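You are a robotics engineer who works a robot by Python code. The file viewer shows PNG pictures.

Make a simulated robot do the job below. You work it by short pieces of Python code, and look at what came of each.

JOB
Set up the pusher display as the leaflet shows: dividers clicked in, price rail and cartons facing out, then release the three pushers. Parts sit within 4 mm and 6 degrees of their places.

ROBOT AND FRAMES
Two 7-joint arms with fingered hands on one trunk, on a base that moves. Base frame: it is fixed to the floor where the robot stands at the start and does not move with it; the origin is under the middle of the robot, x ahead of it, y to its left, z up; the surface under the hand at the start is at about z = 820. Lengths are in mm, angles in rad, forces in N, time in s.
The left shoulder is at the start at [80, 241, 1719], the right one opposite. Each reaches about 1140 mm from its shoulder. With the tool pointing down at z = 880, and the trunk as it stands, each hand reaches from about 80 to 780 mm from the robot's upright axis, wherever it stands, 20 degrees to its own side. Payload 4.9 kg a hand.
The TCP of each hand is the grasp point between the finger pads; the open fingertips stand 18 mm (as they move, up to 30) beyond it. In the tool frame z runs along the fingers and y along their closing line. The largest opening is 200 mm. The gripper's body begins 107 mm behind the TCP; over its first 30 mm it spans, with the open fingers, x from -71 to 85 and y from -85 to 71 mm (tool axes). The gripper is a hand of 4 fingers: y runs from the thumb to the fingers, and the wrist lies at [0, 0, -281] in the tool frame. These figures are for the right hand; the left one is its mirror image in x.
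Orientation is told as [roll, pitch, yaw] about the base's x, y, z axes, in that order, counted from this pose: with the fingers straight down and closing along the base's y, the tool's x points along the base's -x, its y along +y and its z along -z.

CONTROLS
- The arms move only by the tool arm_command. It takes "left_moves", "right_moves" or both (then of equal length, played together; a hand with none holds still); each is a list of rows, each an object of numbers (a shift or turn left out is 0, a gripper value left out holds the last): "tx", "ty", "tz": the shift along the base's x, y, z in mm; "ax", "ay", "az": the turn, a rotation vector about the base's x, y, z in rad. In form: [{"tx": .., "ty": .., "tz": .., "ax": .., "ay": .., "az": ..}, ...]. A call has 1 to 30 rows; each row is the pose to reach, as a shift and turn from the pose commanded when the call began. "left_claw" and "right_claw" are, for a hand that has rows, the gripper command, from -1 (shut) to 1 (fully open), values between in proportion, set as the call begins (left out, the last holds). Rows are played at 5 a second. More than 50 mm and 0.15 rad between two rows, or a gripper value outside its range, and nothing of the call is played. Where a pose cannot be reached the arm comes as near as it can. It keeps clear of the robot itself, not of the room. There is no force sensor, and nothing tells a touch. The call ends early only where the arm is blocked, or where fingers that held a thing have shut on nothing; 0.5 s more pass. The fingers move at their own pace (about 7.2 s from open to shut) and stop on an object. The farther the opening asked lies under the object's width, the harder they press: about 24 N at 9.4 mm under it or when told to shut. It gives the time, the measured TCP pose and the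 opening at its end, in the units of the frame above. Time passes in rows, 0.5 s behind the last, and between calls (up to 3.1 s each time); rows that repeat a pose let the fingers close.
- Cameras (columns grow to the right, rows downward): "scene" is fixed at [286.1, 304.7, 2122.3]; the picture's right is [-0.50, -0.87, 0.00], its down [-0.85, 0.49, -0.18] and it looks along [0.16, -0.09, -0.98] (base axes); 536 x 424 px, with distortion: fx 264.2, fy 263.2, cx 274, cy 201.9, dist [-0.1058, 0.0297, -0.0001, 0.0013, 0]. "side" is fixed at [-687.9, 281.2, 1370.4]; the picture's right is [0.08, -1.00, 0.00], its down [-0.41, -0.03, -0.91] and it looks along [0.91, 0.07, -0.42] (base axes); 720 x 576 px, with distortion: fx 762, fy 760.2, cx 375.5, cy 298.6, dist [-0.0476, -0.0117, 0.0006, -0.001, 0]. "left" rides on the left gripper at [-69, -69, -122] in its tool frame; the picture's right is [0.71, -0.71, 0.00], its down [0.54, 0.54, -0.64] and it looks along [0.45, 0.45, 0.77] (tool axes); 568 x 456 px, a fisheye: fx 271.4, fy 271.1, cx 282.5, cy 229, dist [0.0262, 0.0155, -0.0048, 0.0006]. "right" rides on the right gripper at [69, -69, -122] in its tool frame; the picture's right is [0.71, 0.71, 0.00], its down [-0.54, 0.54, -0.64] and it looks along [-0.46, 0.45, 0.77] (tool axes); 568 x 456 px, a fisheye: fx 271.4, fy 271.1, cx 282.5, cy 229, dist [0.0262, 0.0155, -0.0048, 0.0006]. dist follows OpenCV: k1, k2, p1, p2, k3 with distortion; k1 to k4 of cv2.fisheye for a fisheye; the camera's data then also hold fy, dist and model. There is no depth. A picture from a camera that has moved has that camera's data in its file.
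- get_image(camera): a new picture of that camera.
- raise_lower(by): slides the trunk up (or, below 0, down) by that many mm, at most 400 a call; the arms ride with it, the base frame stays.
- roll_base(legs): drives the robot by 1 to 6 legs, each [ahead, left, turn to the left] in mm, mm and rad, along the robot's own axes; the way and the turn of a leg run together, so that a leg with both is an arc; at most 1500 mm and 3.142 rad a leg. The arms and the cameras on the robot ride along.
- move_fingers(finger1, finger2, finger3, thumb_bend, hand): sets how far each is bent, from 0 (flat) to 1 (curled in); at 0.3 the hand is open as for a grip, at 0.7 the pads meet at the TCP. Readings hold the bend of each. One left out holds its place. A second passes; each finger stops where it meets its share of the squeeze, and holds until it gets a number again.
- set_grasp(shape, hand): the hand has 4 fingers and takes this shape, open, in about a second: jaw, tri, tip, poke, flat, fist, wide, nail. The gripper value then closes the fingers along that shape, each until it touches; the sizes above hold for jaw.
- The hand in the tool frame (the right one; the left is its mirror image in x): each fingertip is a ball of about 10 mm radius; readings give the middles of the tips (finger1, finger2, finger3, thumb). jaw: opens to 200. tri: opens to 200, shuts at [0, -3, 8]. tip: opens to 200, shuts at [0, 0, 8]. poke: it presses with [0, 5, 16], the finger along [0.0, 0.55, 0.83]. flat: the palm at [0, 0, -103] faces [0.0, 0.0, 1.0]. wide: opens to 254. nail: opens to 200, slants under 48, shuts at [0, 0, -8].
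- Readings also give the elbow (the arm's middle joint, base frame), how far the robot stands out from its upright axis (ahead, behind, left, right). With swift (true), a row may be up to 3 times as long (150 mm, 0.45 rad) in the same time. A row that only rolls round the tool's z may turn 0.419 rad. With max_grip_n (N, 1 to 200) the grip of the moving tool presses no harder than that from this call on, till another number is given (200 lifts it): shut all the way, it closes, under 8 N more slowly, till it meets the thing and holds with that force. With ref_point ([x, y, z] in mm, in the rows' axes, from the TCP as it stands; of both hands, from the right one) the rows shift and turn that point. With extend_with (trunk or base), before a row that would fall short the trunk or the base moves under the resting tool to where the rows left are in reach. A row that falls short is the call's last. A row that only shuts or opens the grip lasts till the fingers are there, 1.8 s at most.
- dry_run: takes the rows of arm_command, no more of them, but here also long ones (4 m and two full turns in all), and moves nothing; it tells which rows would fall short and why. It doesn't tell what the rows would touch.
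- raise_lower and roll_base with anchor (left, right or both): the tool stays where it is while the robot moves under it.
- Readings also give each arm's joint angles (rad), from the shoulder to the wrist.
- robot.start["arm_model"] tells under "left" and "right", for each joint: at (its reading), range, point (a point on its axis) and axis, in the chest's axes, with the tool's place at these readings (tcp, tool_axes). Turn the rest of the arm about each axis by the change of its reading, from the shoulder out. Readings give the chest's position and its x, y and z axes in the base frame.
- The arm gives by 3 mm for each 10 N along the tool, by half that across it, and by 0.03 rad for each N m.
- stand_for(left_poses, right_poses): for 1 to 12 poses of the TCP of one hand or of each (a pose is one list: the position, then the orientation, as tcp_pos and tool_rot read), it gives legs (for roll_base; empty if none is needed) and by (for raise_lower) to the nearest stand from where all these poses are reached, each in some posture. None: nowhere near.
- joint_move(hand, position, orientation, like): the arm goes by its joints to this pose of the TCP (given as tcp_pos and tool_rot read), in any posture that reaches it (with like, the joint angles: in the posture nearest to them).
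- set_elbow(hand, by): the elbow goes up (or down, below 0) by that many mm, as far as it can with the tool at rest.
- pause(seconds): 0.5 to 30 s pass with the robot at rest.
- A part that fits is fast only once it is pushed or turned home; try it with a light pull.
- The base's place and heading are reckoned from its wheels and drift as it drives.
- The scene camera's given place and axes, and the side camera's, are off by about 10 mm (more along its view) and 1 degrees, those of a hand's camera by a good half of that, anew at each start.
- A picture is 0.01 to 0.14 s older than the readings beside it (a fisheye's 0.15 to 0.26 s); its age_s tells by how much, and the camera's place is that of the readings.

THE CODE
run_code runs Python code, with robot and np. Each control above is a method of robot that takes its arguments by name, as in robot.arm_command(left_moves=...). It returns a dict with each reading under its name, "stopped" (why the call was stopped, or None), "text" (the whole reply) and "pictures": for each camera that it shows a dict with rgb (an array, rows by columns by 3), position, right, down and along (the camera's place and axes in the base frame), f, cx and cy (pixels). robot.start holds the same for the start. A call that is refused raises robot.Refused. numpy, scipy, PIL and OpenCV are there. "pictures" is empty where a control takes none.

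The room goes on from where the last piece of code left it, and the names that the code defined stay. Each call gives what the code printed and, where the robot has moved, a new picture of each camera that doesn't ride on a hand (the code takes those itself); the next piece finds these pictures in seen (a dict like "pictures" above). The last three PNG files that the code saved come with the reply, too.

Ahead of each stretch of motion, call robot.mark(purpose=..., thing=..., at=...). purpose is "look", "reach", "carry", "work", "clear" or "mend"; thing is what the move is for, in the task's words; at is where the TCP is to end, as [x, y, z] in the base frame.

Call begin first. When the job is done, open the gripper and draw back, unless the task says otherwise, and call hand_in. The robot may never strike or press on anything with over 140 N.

Request:
begin()

```text
The code runs in /workdir/runs/start0.
clock: 0.0
left_tcp_pos: [360.0, 464.4, 1159.7]
left_tool_rot: [-0.003, 0.003, 0.001]
left_gripper_width: 199.9
left_shape: jaw
left_bend: [0.3, 0.3, 0.3, 0.3]
left_fingertips: [[-110.0, 0.2, 8.6], [0.8, 109.5, 7.5], [110.0, -0.2, 7.7], [0.4, -109.5, 7.8]]
left_joint angles: [-1.114, -0.934, 1.096, 2.238, 0.799, -1.649, 1.906]
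left_elbow: [-40.7, 572.9, 1437.5]
right_tcp_pos: [407.6, 20.2, 1129.5]
right_tool_rot: [0.001, 0.0, 0.0]
right_gripper_width: 199.9
right_shape: jaw
right_bend: [0.3, 0.3, 0.3, 0.3]
right_fingertips: [[109.0, 0.1, 9.1], [-0.4, 109.0, 7.5], [-109.2, 0.4, 8.3], [0.8, -110.1, 7.8]]
right_joint angles: [0.286, -0.065, -0.922, 2.053, -0.056, -2.009, -0.96]
right_elbow: [85.6, -208.0, 1272.5]
trunk travel left (down, up): [-737.0, 103.0]
robot x, y, heading: [-0.7, -2.7, -0.001]
stands out: [527.0, 300.0, 662.0, 334.0]
chest position: [2.4, 3.2, 1719.2]
chest axes: [[1.0, 0.0, -0.0016], [0.0, 1.0, -0.0021], [0.0016, 0.0021, 1.0]]
at 0 s; pictures: scene, side
```

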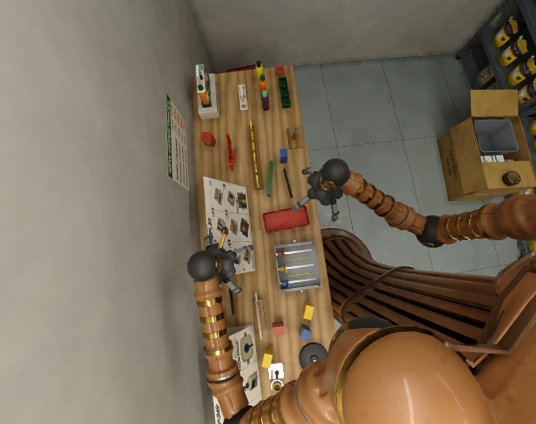

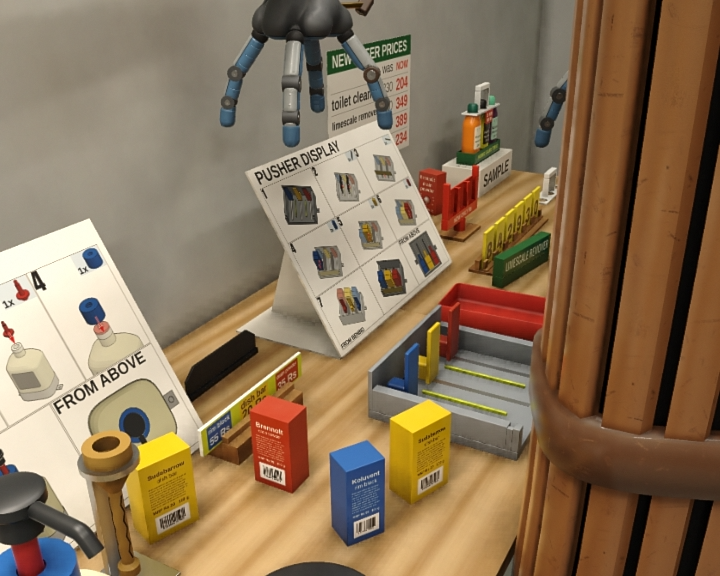

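```python
import cv2, os, json
from PIL import Image
print(robot.start.keys())
print(robot.start['arm_model'])
P={}
for c in ['scene','side','left','right']:
    r=robot.get_image(camera=c)
    p=r['pictures'][c]; P[c]=p
    print(c,{k:v for k,v in p.items() if k!='rgb'})
def up(img,name,box=None,s=3):
    if box is not None:
        x0,y0,x1,y1=box; img=img[y0:y1,x0:x1]
    im=cv2.resize(np.ascontiguousarray(img),None,fx=s,fy=s,interpolation=cv2.INTER_CUBIC)
    Image.fromarray(im).save(name)
up(P['left']['rgb'],'l.png',s=2)
up(P['right']['rgb'],'r.png',s=2)
up(P['scene']['rgb'],'s.png',(170,150,370,424),s=5)
```

```text
dict_keys(['stopped', 'text', 'clock', 'left_tcp_pos', 'left_tool_rot', 'left_gripper_width', 'left_shape', 'left_bend', 'left_fingertips', 'left_joint angles', 'left_elbow', 'right_tcp_pos', 'right_tool_rot', 'right_gripper_width', 'right_shape', 'right_bend', 'right_fingertips', 'right_joint angles', 'right_elbow', 'trunk travel left (down, up)', 'robot x, y, heading', 'stands out', 'chest position', 'chest axes', 'pictures', 'arm_model'])
{'left': {'at': [-1.11282, -0.93358, 1.09659, 2.23751, 0.79884, -1.65021, 1.90642], 'range': [[-1.8675, 1.8675], [-1.15192, 2.16421], [-2.56563, 2.56563], [0.03491, 2.56563], [-2.86234, 2.86234], [-2.00713, 2.00713], [-3.00197, 3.00197]], 'point': [[77.1, 237.1, 111.1], [77.3, 237.3, 0.8], [29.7, 334.2, -78.9], [-43.2, 566.5, -280.0], [93.1, 550.5, -298.1], [357.3, 458.3, -275.6], [357.4, 458.5, -345.6]], 'axis': [[-0.0016, -0.0021, 1.0], [-0.8969, -0.4422, -0.0023], [0.3545, -0.7221, 0.5941], [-0.1744, -0.6752, -0.7167], [-0.9412, 0.3283, -0.0803], [-0.3291, -0.9443, -0.0036], [-0.0021, -0.0031, 1.0]], 'slides': [False, False, False, False, False, False, False], 'tcp': [357.9, 459.2, -556.3], 'tool_axes': [[-1.0,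 -0.0003, -0.0021], [-0.0003, 1.0, 0.0031], [0.0021, 0.0031, -1.0]]}, 'right': {'at': [0.28623, -0.06388, -0.92188, 2.05181, -0.05603, -2.00975, -0.95976], 'range': [[-1.8675, 1.8675], [-1.15192, 2.16421], [-2.56563, 2.56563], [0.03491, 2.56563], [-2.86234, 2.86234], [-2.00713, 2.00713], [-3.00197, 3.00197]], 'point': [[77.1, -244.8, 110.1], [77.3, -244.5, -0.2], [69.3, -241.8, -134.1], [83.9, -211.0, -448.0], [194.8, -130.5, -428.6], [402.5, 14.8, -308.0], [402.8, 15.1, -378.0]], 'axis': [[0.0016, 0.0021, -1.0], [-0.2823, -0.9593, -0.0025], [-0.0596, 0.0201, -0.998], [0.5923, -0.804, -0.0516], [0.7399, 0.5175, 0.4297], [0.5736, -0.8192, -0.0011], [0.0037, 0.0039, -1.0]], 'slides': [False, False, False, False, False, False, False], 'tcp': [403.6, 15.9, -588.7], 'tool_axes': [[-1.0, 0.0002, -0.0037], [0.0002, 1.0, 0.0039], [0.0037, 0.0039, -1.0]]}}
scene {'position': array([ 286.1,  304.7, 2122.3]), 'right': array([-0.4973, -0.8676,  0.    ]), 'down': array([-0.8527,  0.4888, -0.1846]), 'along': array([ 0.1602, -0.0918, -0.9828]), 'f': 264.2, 'cx': 274.0, 'cy': 201.9, 'fy': 263.2, 'dist': array([-1.058e-01,  2.970e-02, -1.000e-04,  1.300e-03,  0.000e+00]), 'model': 'radial', 'age_s': 0.037}
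side {'position': array([-687.9,  281.2, 1370.4]), 'right': array([ 0.0801, -0.9968,  0.    ]), 'down': array([-0.4145, -0.0333, -0.9095]), 'along': array([ 0.9065,  0.0728, -0.4158]), 'f': 762.0, 'cx': 375.5, 'cy': 298.6, 'fy': 760.2, 'dist': array([-0.0476, -0.0117,  0.0006, -0.001 ,  0.    ]), 'model': 'radial', 'age_s': 0.053}
left {'position': array([ 430. ,  396.4, 1282.1]), 'right': array([-7.070e-01, -7.072e-01, -4.000e-04]), 'down': array([-0.542 ,  0.5414,  0.6427]), 'along': array([-0.4544,  0.4545, -0.7661]), 'f': 271.4, 'cx': 282.5, 'cy': 229.0, 'fy': 271.1, 'dist': array([ 0.0262,  0.0155, -0.0048,  0.0006]), 'model': 'fisheye', 'age_s': 0.176}
right {'position': array([ 337.2,  -50.5, 1250. ]), 'right': array([-0.7074,  0.7068, -0.0016]), 'down': array([0.5404, 0.5423, 0.6433]), 'along': array([ 0.4556,  0.4542, -0.7656]), 'f': 271.4, 'cx': 282.5, 'cy': 229.0, 'fy': 271.1, 'dist': array([ 0.0262,  0.0155, -0.0048,  0.0006]), 'model': 'fisheye', 'age_s': 0.216}
at 0 s; pictures: l.png, r.png, s.png
```

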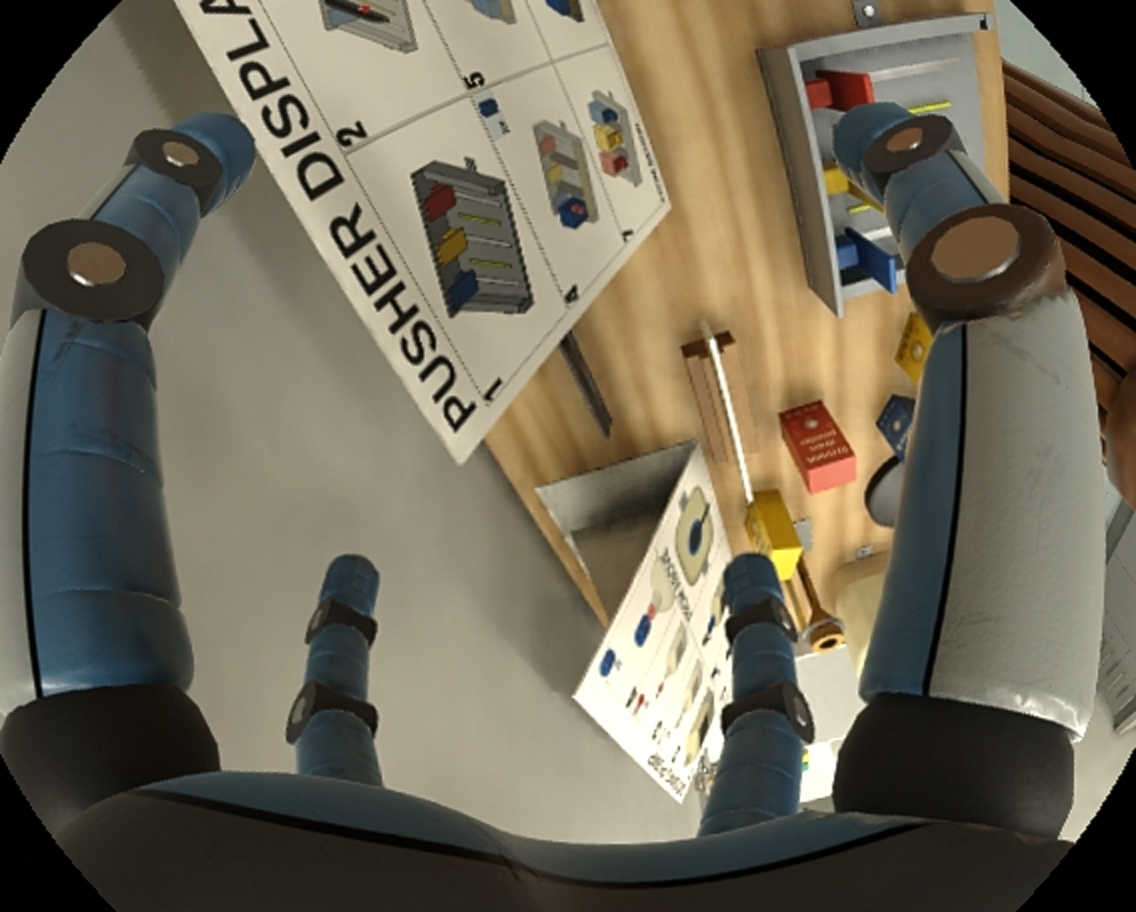

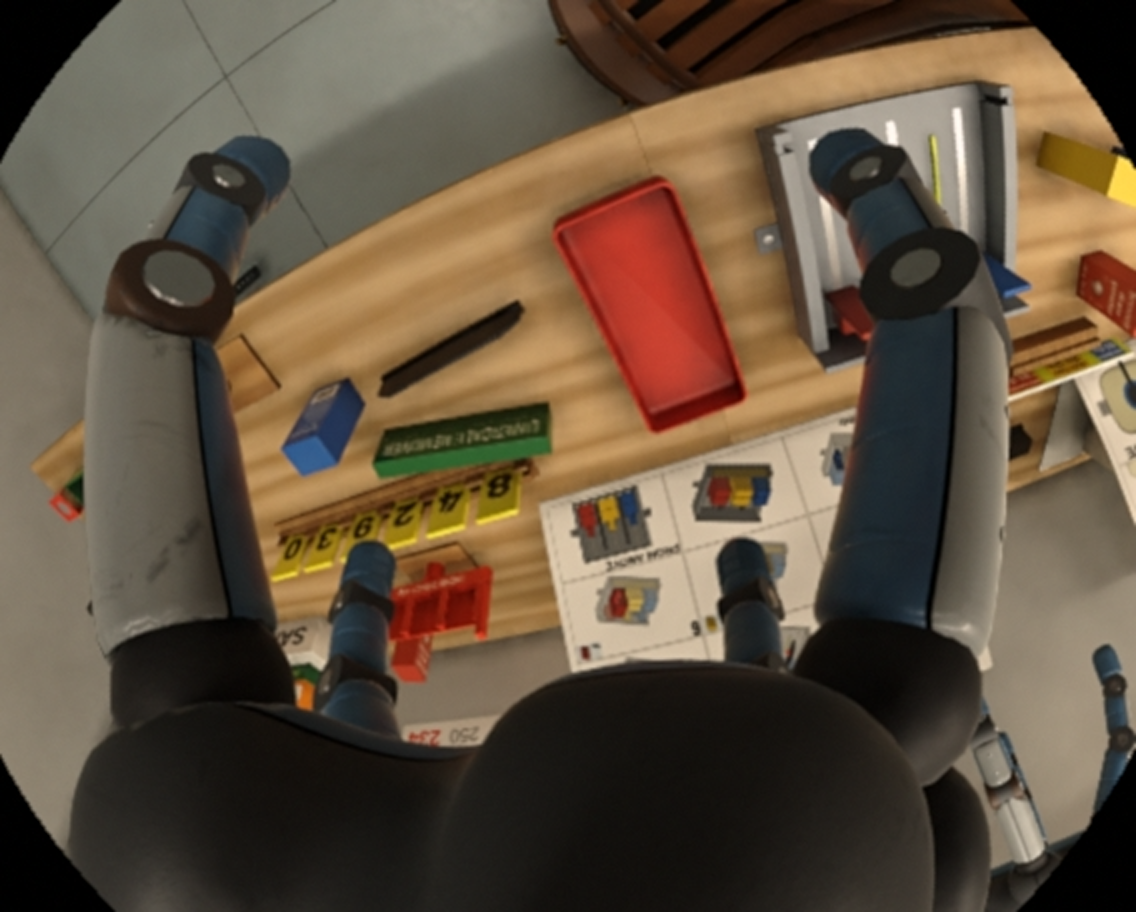

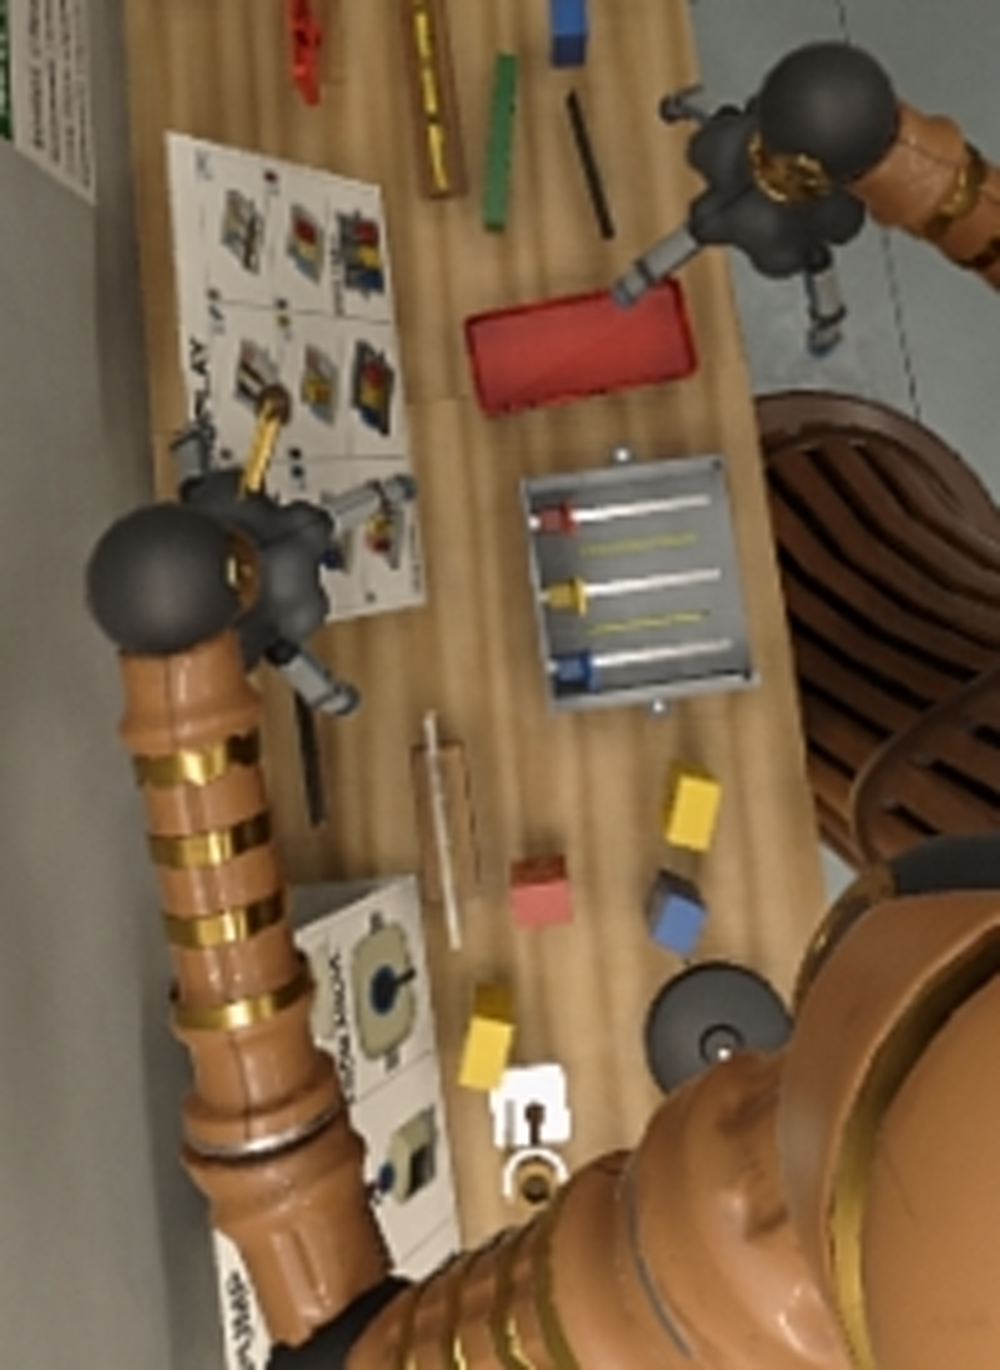

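```python
up(P['side']['rgb'],'a.png',(240,110,460,370),s=5)
up(P['side']['rgb'],'b.png',(350,270,570,480),s=5)
up(P['side']['rgb'],'c.png',(110,320,460,560),s=4)
```

```text
at 0 s; pictures: a.png, b.png, c.png
```

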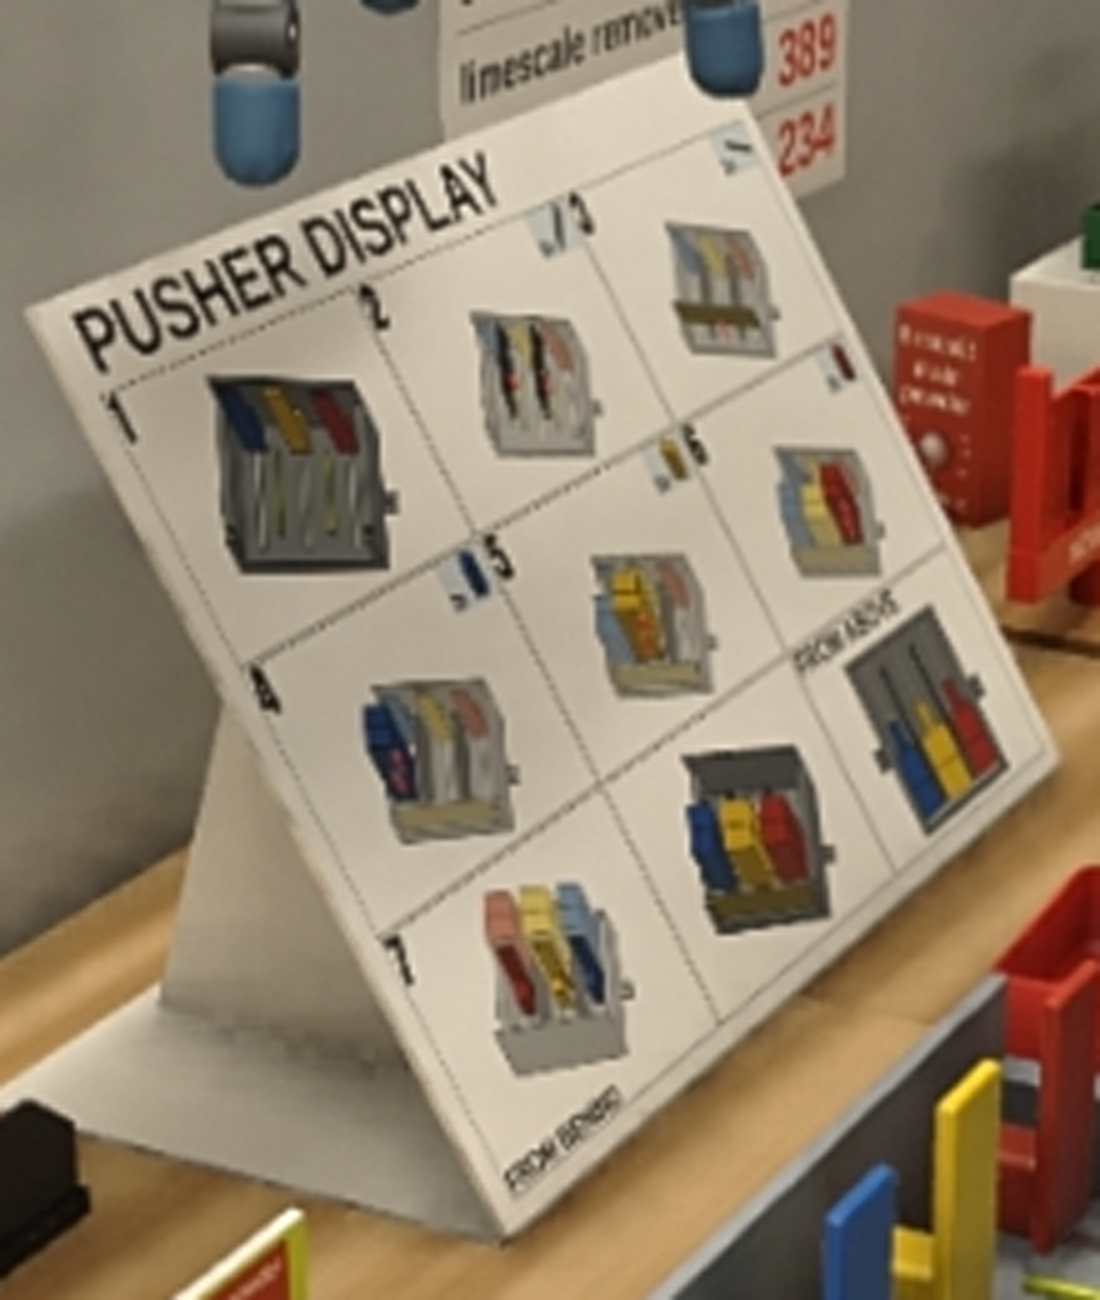

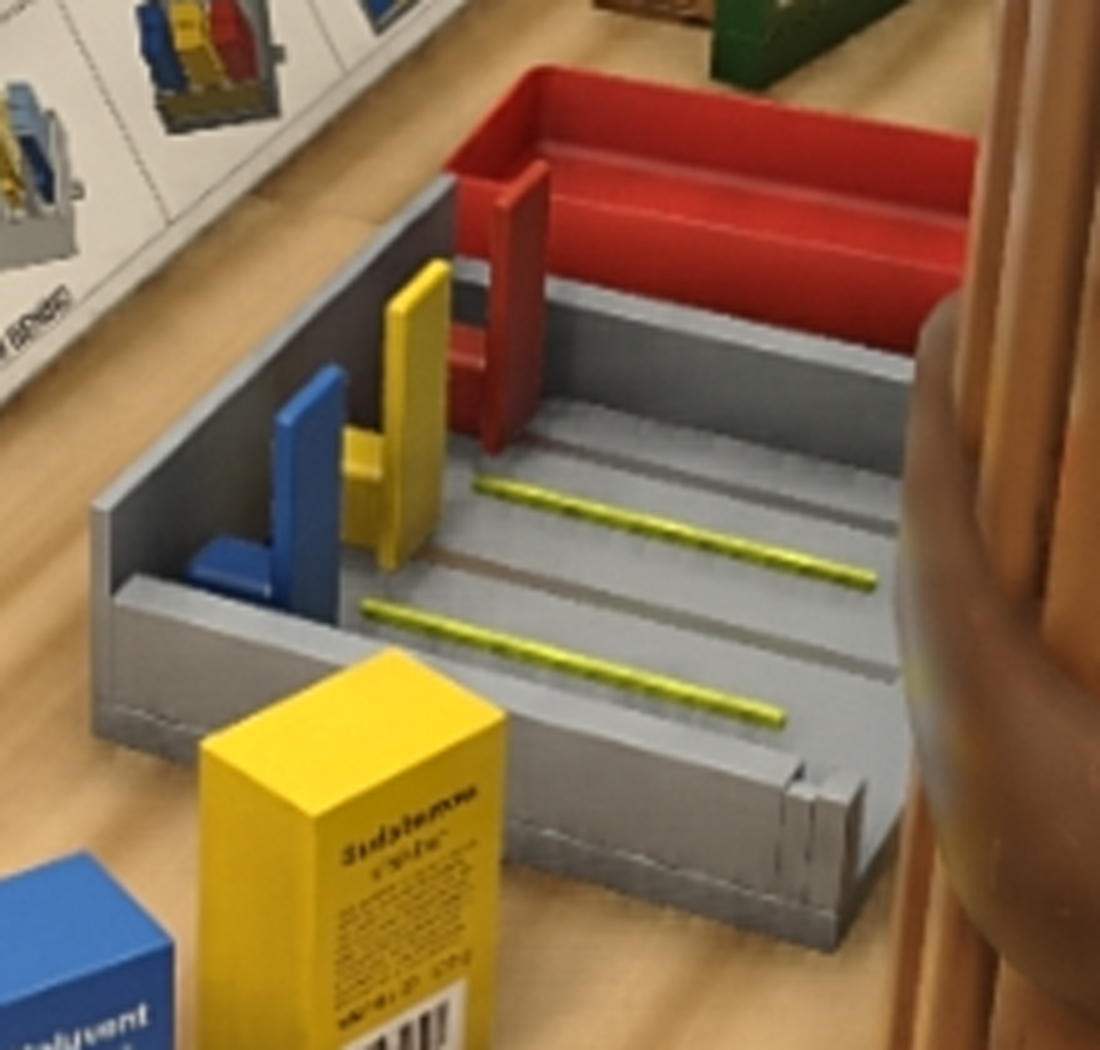

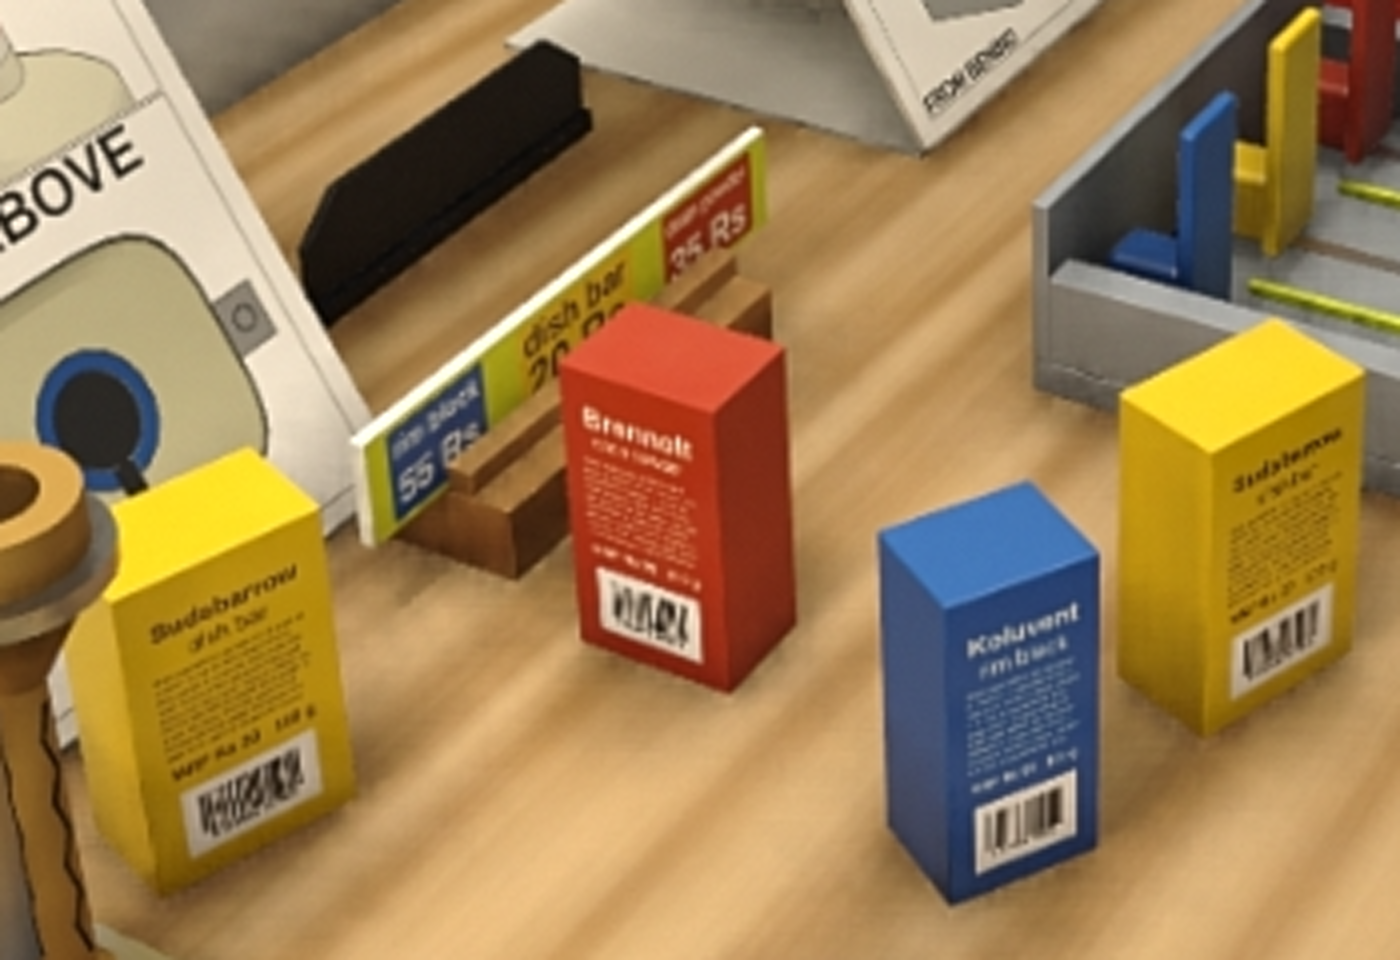

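```python
from scipy.spatial.transform import Rotation as Rot
from scipy.optimize import least_squares
def Kof(p): return np.array([[p['f'],0,p['cx']],[0,p['fy'],p['cy']],[0,0,1.]])
def Rof(p): return np.array([p['right'],p['down'],p['along']])
def proj(p,X):
    X=np.asarray(X,float); sh=X.shape[:-1]; X=X.reshape(-1,3)
    Xc=(X-p['position'])@Rof(p).T
    d=p['dist']
    if p['model']=='fisheye':
        r=np.hypot(Xc[:,0],Xc[:,1]); th=np.arctan2(r,Xc[:,2])
        td=th*(1+d[0]*th**2+d[1]*th**4+d[2]*th**6+d[3]*th**8)
        s=td/np.maximum(r,1e-9); x=Xc[:,0]*s; y=Xc[:,1]*s
    else:
        a=Xc[:,0]/Xc[:,2]; b=Xc[:,1]/Xc[:,2]; r2=a*a+b*b
        k=1+d[0]*r2+d[1]*r2**2+d[4]*r2**3
        x=a*k+2*d[2]*a*b+d[3]*(r2+2*a*a); y=b*k+d[2]*(r2+2*b*b)+2*d[3]*a*b
    return np.stack([p['f']*x+p['cx'],p['fy']*y+p['cy']],-1).reshape(*sh,2)
def ray(p,uv):
    uv=np.asarray(uv,float).reshape(-1,2)
    if p['model']=='fisheye':
        d=p['dist']; x=(uv[:,0]-p['cx'])/p['f']; y=(uv[:,1]-p['cy'])/p['fy']; td=np.hypot(x,y); th=td.copy()
        for _ in range(20): th=td/(1+d[0]*th**2+d[1]*th**4+d[2]*th**6+d[3]*th**8)
        s=np.sin(th)/np.maximum(td,1e-9); v=np.stack([x*s,y*s,np.cos(th)],-1)
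    else:
        n=cv2.undistortPointsIter(uv.reshape(-1,1,2),Kof(p),np.array(p['dist']),None,None,(3,50,1e-9)).reshape(-1,2)
        v=np.c_[n,np.ones(len(n))]
    v=v@np.linalg.inv(Rof(p)).T
    return v/np.linalg.norm(v,axis=1,keepdims=True)
def onz(p,uv,z):
    v=ray(p,uv); t=(z-p['position'][2])/v[:,2]
    return np.squeeze(p['position']+v*t[:,None])
def tri(obs):
    A=np.zeros((3,3));b=np.zeros(3)
    for p,uv in obs:
        v=ray(p,uv)[0]; M=np.eye(3)-np.outer(v,v); A+=M; b+=M@p['position']
    X=np.linalg.solve(A,b)
    return X,[np.round(proj(p,X)-uv,1) for p,uv in obs]
def ortho(p,O,U,V,w,h,s=1.0):
    # image of plane: O + U*u + V*v ; s px/mm
    u,v=np.meshgrid(np.arange(int(w*s))/s,np.arange(int(h*s))/s)
    X=np.array(O,float)+u[...,None]*np.array(U,float)+v[...,None]*np.array(V,float)
    m=proj(p,X).astype(np.float32)
    return cv2.remap(p['rgb'],m[...,0],m[...,1],cv2.INTER_CUBIC)
def shot(c,n=4):
    ps=[robot.get_image(camera=c)['pictures'][c] for _ in range(n)]
    p=dict(ps[-1]); p['rgb']=np.clip(np.mean([q['rgb'].astype(float) for q in ps],0).round(),0,255).astype(np.uint8); return p
def save(img,name): Image.fromarray(np.ascontiguousarray(img)).save(name)
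np.set_printoptions(precision=3,suppress=True,linewidth=150)
r=robot.get_image(camera='side'); print(r['text'][:200]); print(np.abs(r['pictures']['side']['rgb'].astype(int)-P['side']['rgb']).mean())
P0={c:shot(c) for c in P}
print(robot.get_image(camera='side')['text'][:100])
save(ortho(P0['scene'],[-300,1000,820],[1,0,0],[0,-1,0],1700,1300,0.8),'a.png')
# leaflet
src=np.float32([[240+25/5,110+310/5],[240+722/5,110+52/5],[240+1060/5,110+762/5],[240+508/5,110+1238/5]])-0.4
H=cv2.getPerspectiveTransform(src,np.float32([[0,0],[1400,0],[1400,1000],[0,1000]]))
save(cv2.warpPerspective(P0['side']['rgb'],H,(1400,1000),flags=cv2.INTER_CUBIC),'b.png')
```

```text
taken
0.8335423096707819
taken
at 0 s; pictures: a.png, b.png
```

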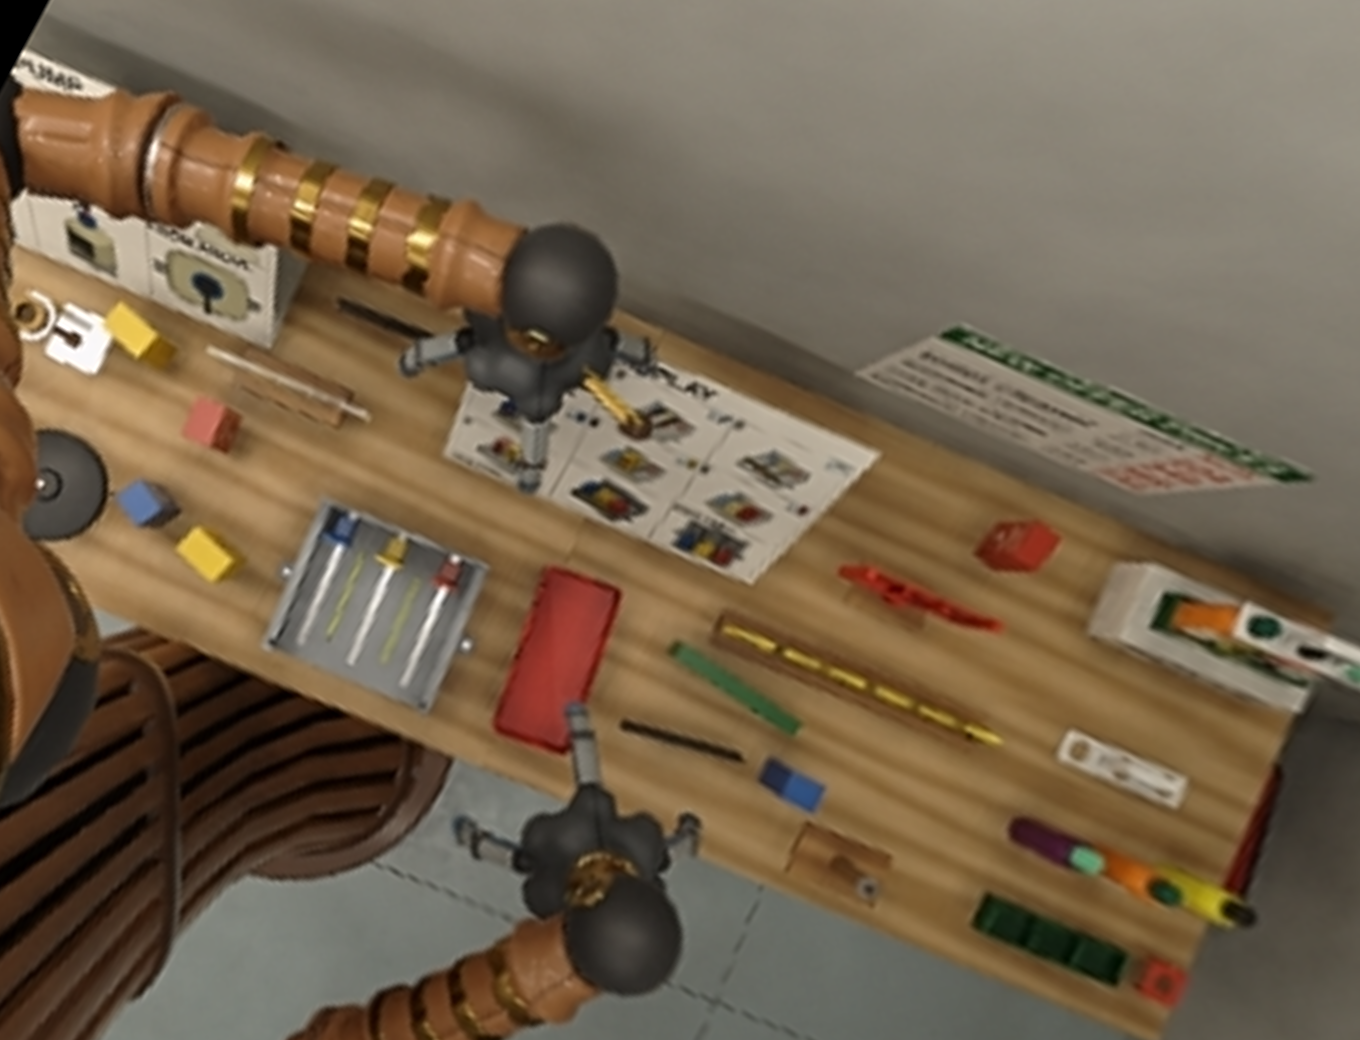

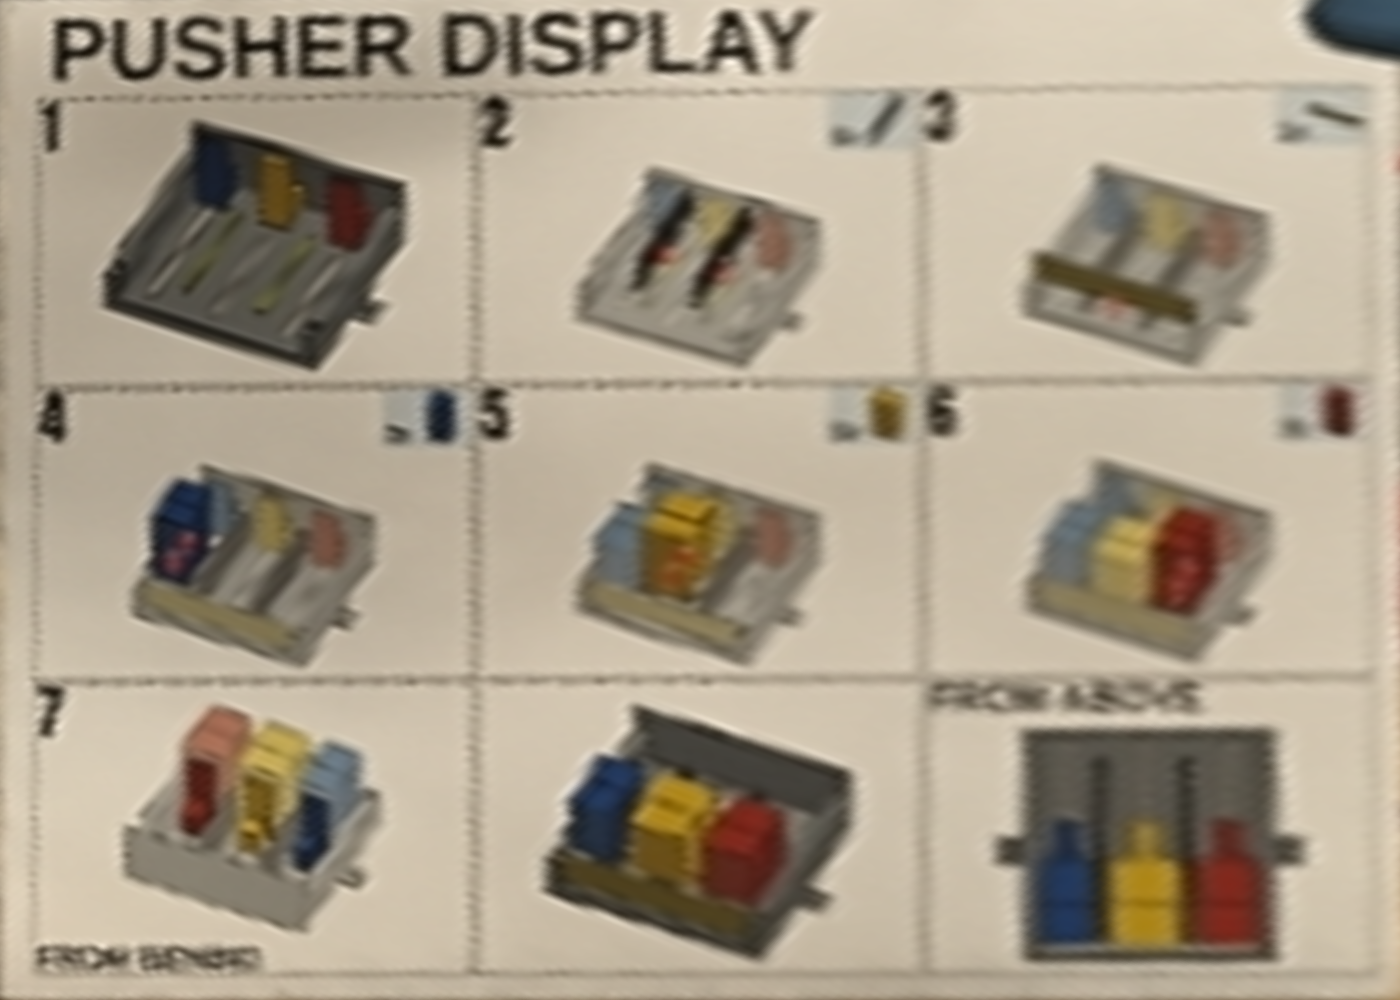

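```python
S=P0['side'];C=P0['scene'];L=P0['left'];R_=P0['right']
def px(u,v,box=(0,0),s=1): return np.array([box[0]+(u+0.5)/s-0.5,box[1]+(v+0.5)/s-0.5])
TL=tri([(S,px(25,310,(240,110),5)),(L,px(460,464,s=2))]); print(TL)
BL=tri([(S,px(508,1238,(240,110),5)),(L,px(672,205,s=2)),(C,px(425,603,(170,150),5))]); print(BL)
BR=tri([(S,px(1060,762,(240,110),5)),(R_,px(540,503,s=2)),(C,px(380,186,(170,150),5))]); print(BR)
TL,BL,BR=TL[0],BL[0],BR[0]
U=(BR-BL); w=np.linalg.norm(U); U/=w; V=BL-TL; h=np.linalg.norm(V); V/=h; print(w,h,U,V,np.degrees(np.arctan2(U[1],U[0])))
save(ortho(L,TL,U,V,w,h,3.2),'a.png'); save(ortho(R_,TL,U,V,w,h,3.2),'b.png')
```

```text
(array([ 347.552,  550.338, 1086.916]), [array([-0., -0.]), array([ 0. , -0.1])])
(array([273.939, 415.921, 828.594]), [array([-5.1,  2.9]), array([ 3.9, 10.9]), array([ 0.6, -5.3])])
(array([649.46 , 247.985, 827.026]), [array([-1.7,  5.4]), array([8.6, 4. ]), array([ 2.5, -4.3])])
411.36447797052307 300.36091450486646 [ 0.913 -0.408 -0.004] [-0.245 -0.448 -0.86 ] -24.09469335929724
at 0 s; pictures: a.png, b.png
```

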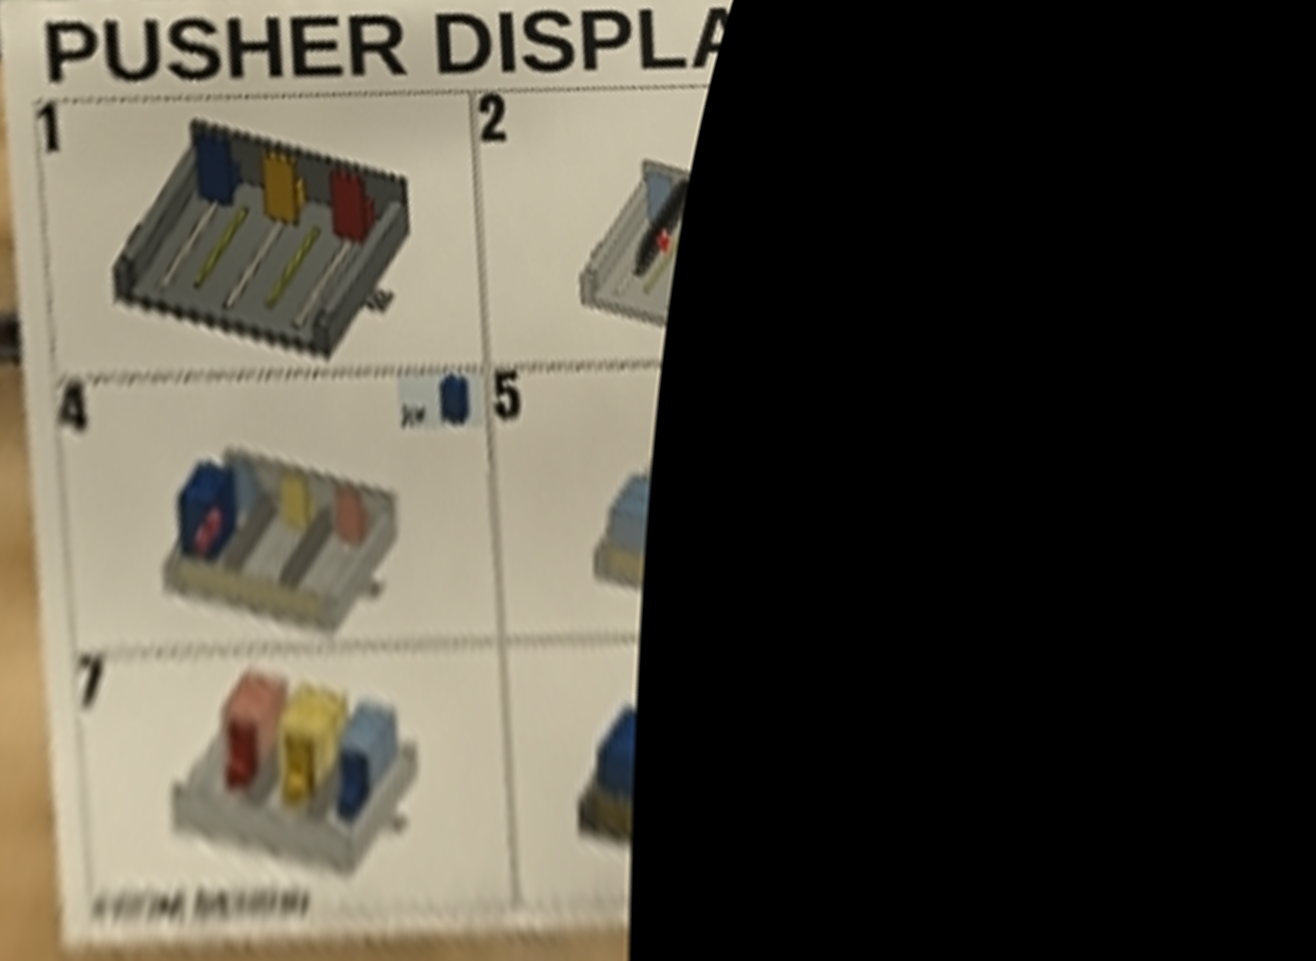

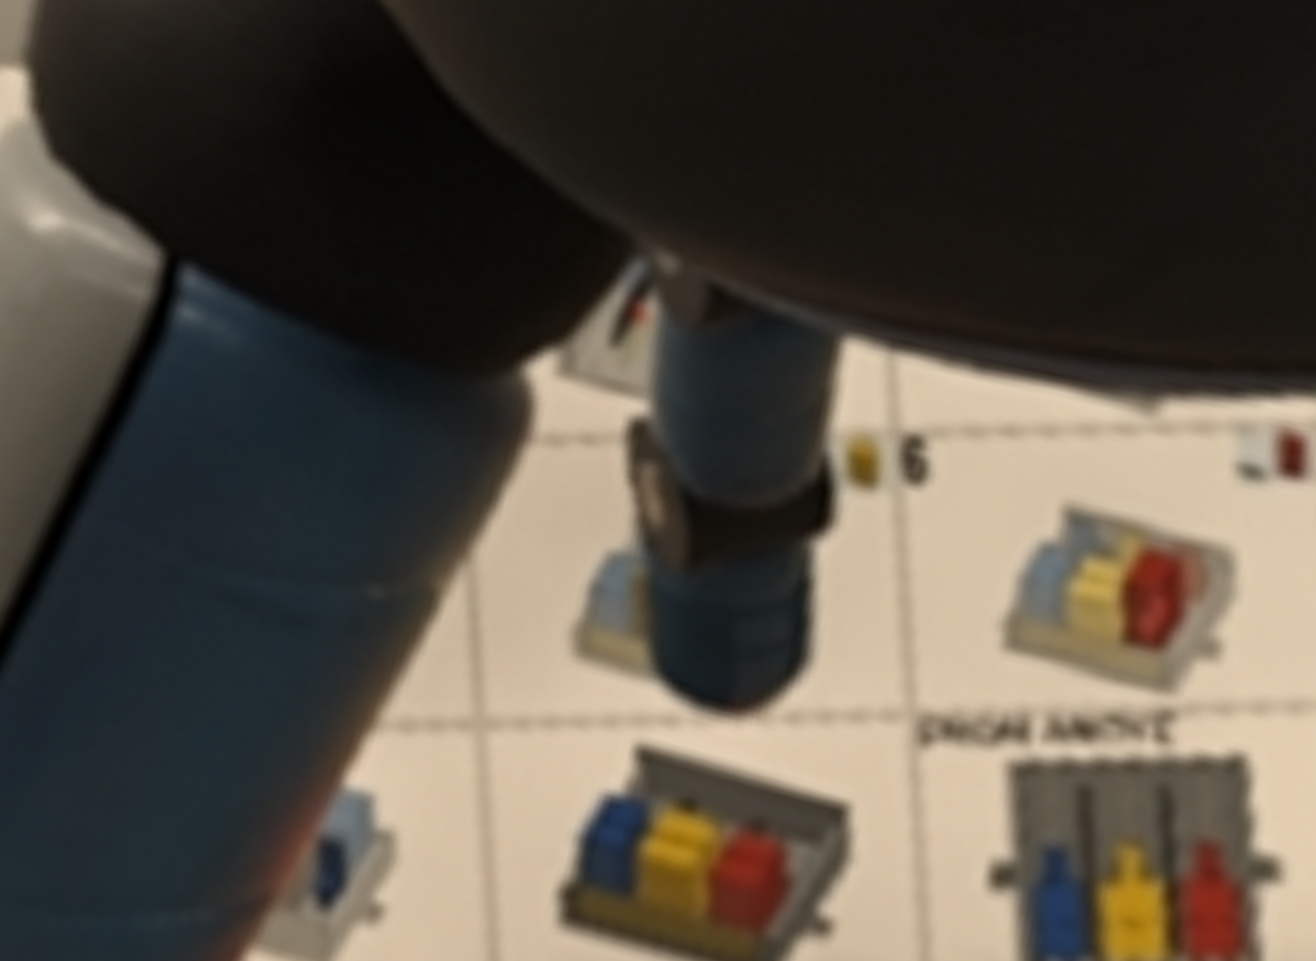

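```python
def crop(p,box,s,name=None,gamma=1.0,pts=None,segs=None,ticks=10):
    x0,y0,x1,y1=box
    img=p['rgb'].astype(np.float32)/255
    img=(img**gamma*255)
    M=np.float32([[s,0,-x0*s],[0,s,-y0*s]])   # pixel centre x0 -> 0 ; so u = x0 + U/s
    im=np.clip(cv2.warpAffine(img,M,(int((x1-x0)*s),int((y1-y0)*s)),flags=cv2.INTER_CUBIC),0,255).astype(np.uint8)
    if ticks:
        for x in range(int(np.ceil(x0/ticks))*ticks,x1,ticks):
            X=int((x-x0)*s); cv2.line(im,(X,0),(X,8),(0,255,255),1); cv2.putText(im,str(x),(X+2,18),0,0.35,(0,255,255),1)
        for y in range(int(np.ceil(y0/ticks))*ticks,y1,ticks):
            Y=int((y-y0)*s); cv2.line(im,(0,Y),(8,Y),(0,255,255),1); cv2.putText(im,str(y),(10,Y+4),0,0.35,(0,255,255),1)
    if pts is not None:
        for q in np.reshape(pts,(-1,2)):
            cv2.circle(im,(int(round((q[0]-x0)*s*16)),int(round((q[1]-y0)*s*16))),32,(255,0,255),-1,cv2.LINE_AA,4)
    if segs is not None:
        for q in segs:
            cv2.polylines(im,[np.round((np.array(q)-[x0,y0])*s*16).astype(np.int32)],False,(0,255,255),1,cv2.LINE_AA,4)
    if name: save(im,name)
    return im
crop(L,(360,0,520,170),7,'a.png')
crop(R_,(360,30,568,210),6,'b.png')
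crop(S,(360,290,550,470),6,'c.png')
```

```text
at 0 s; pictures: a.png, b.png, c.png
```

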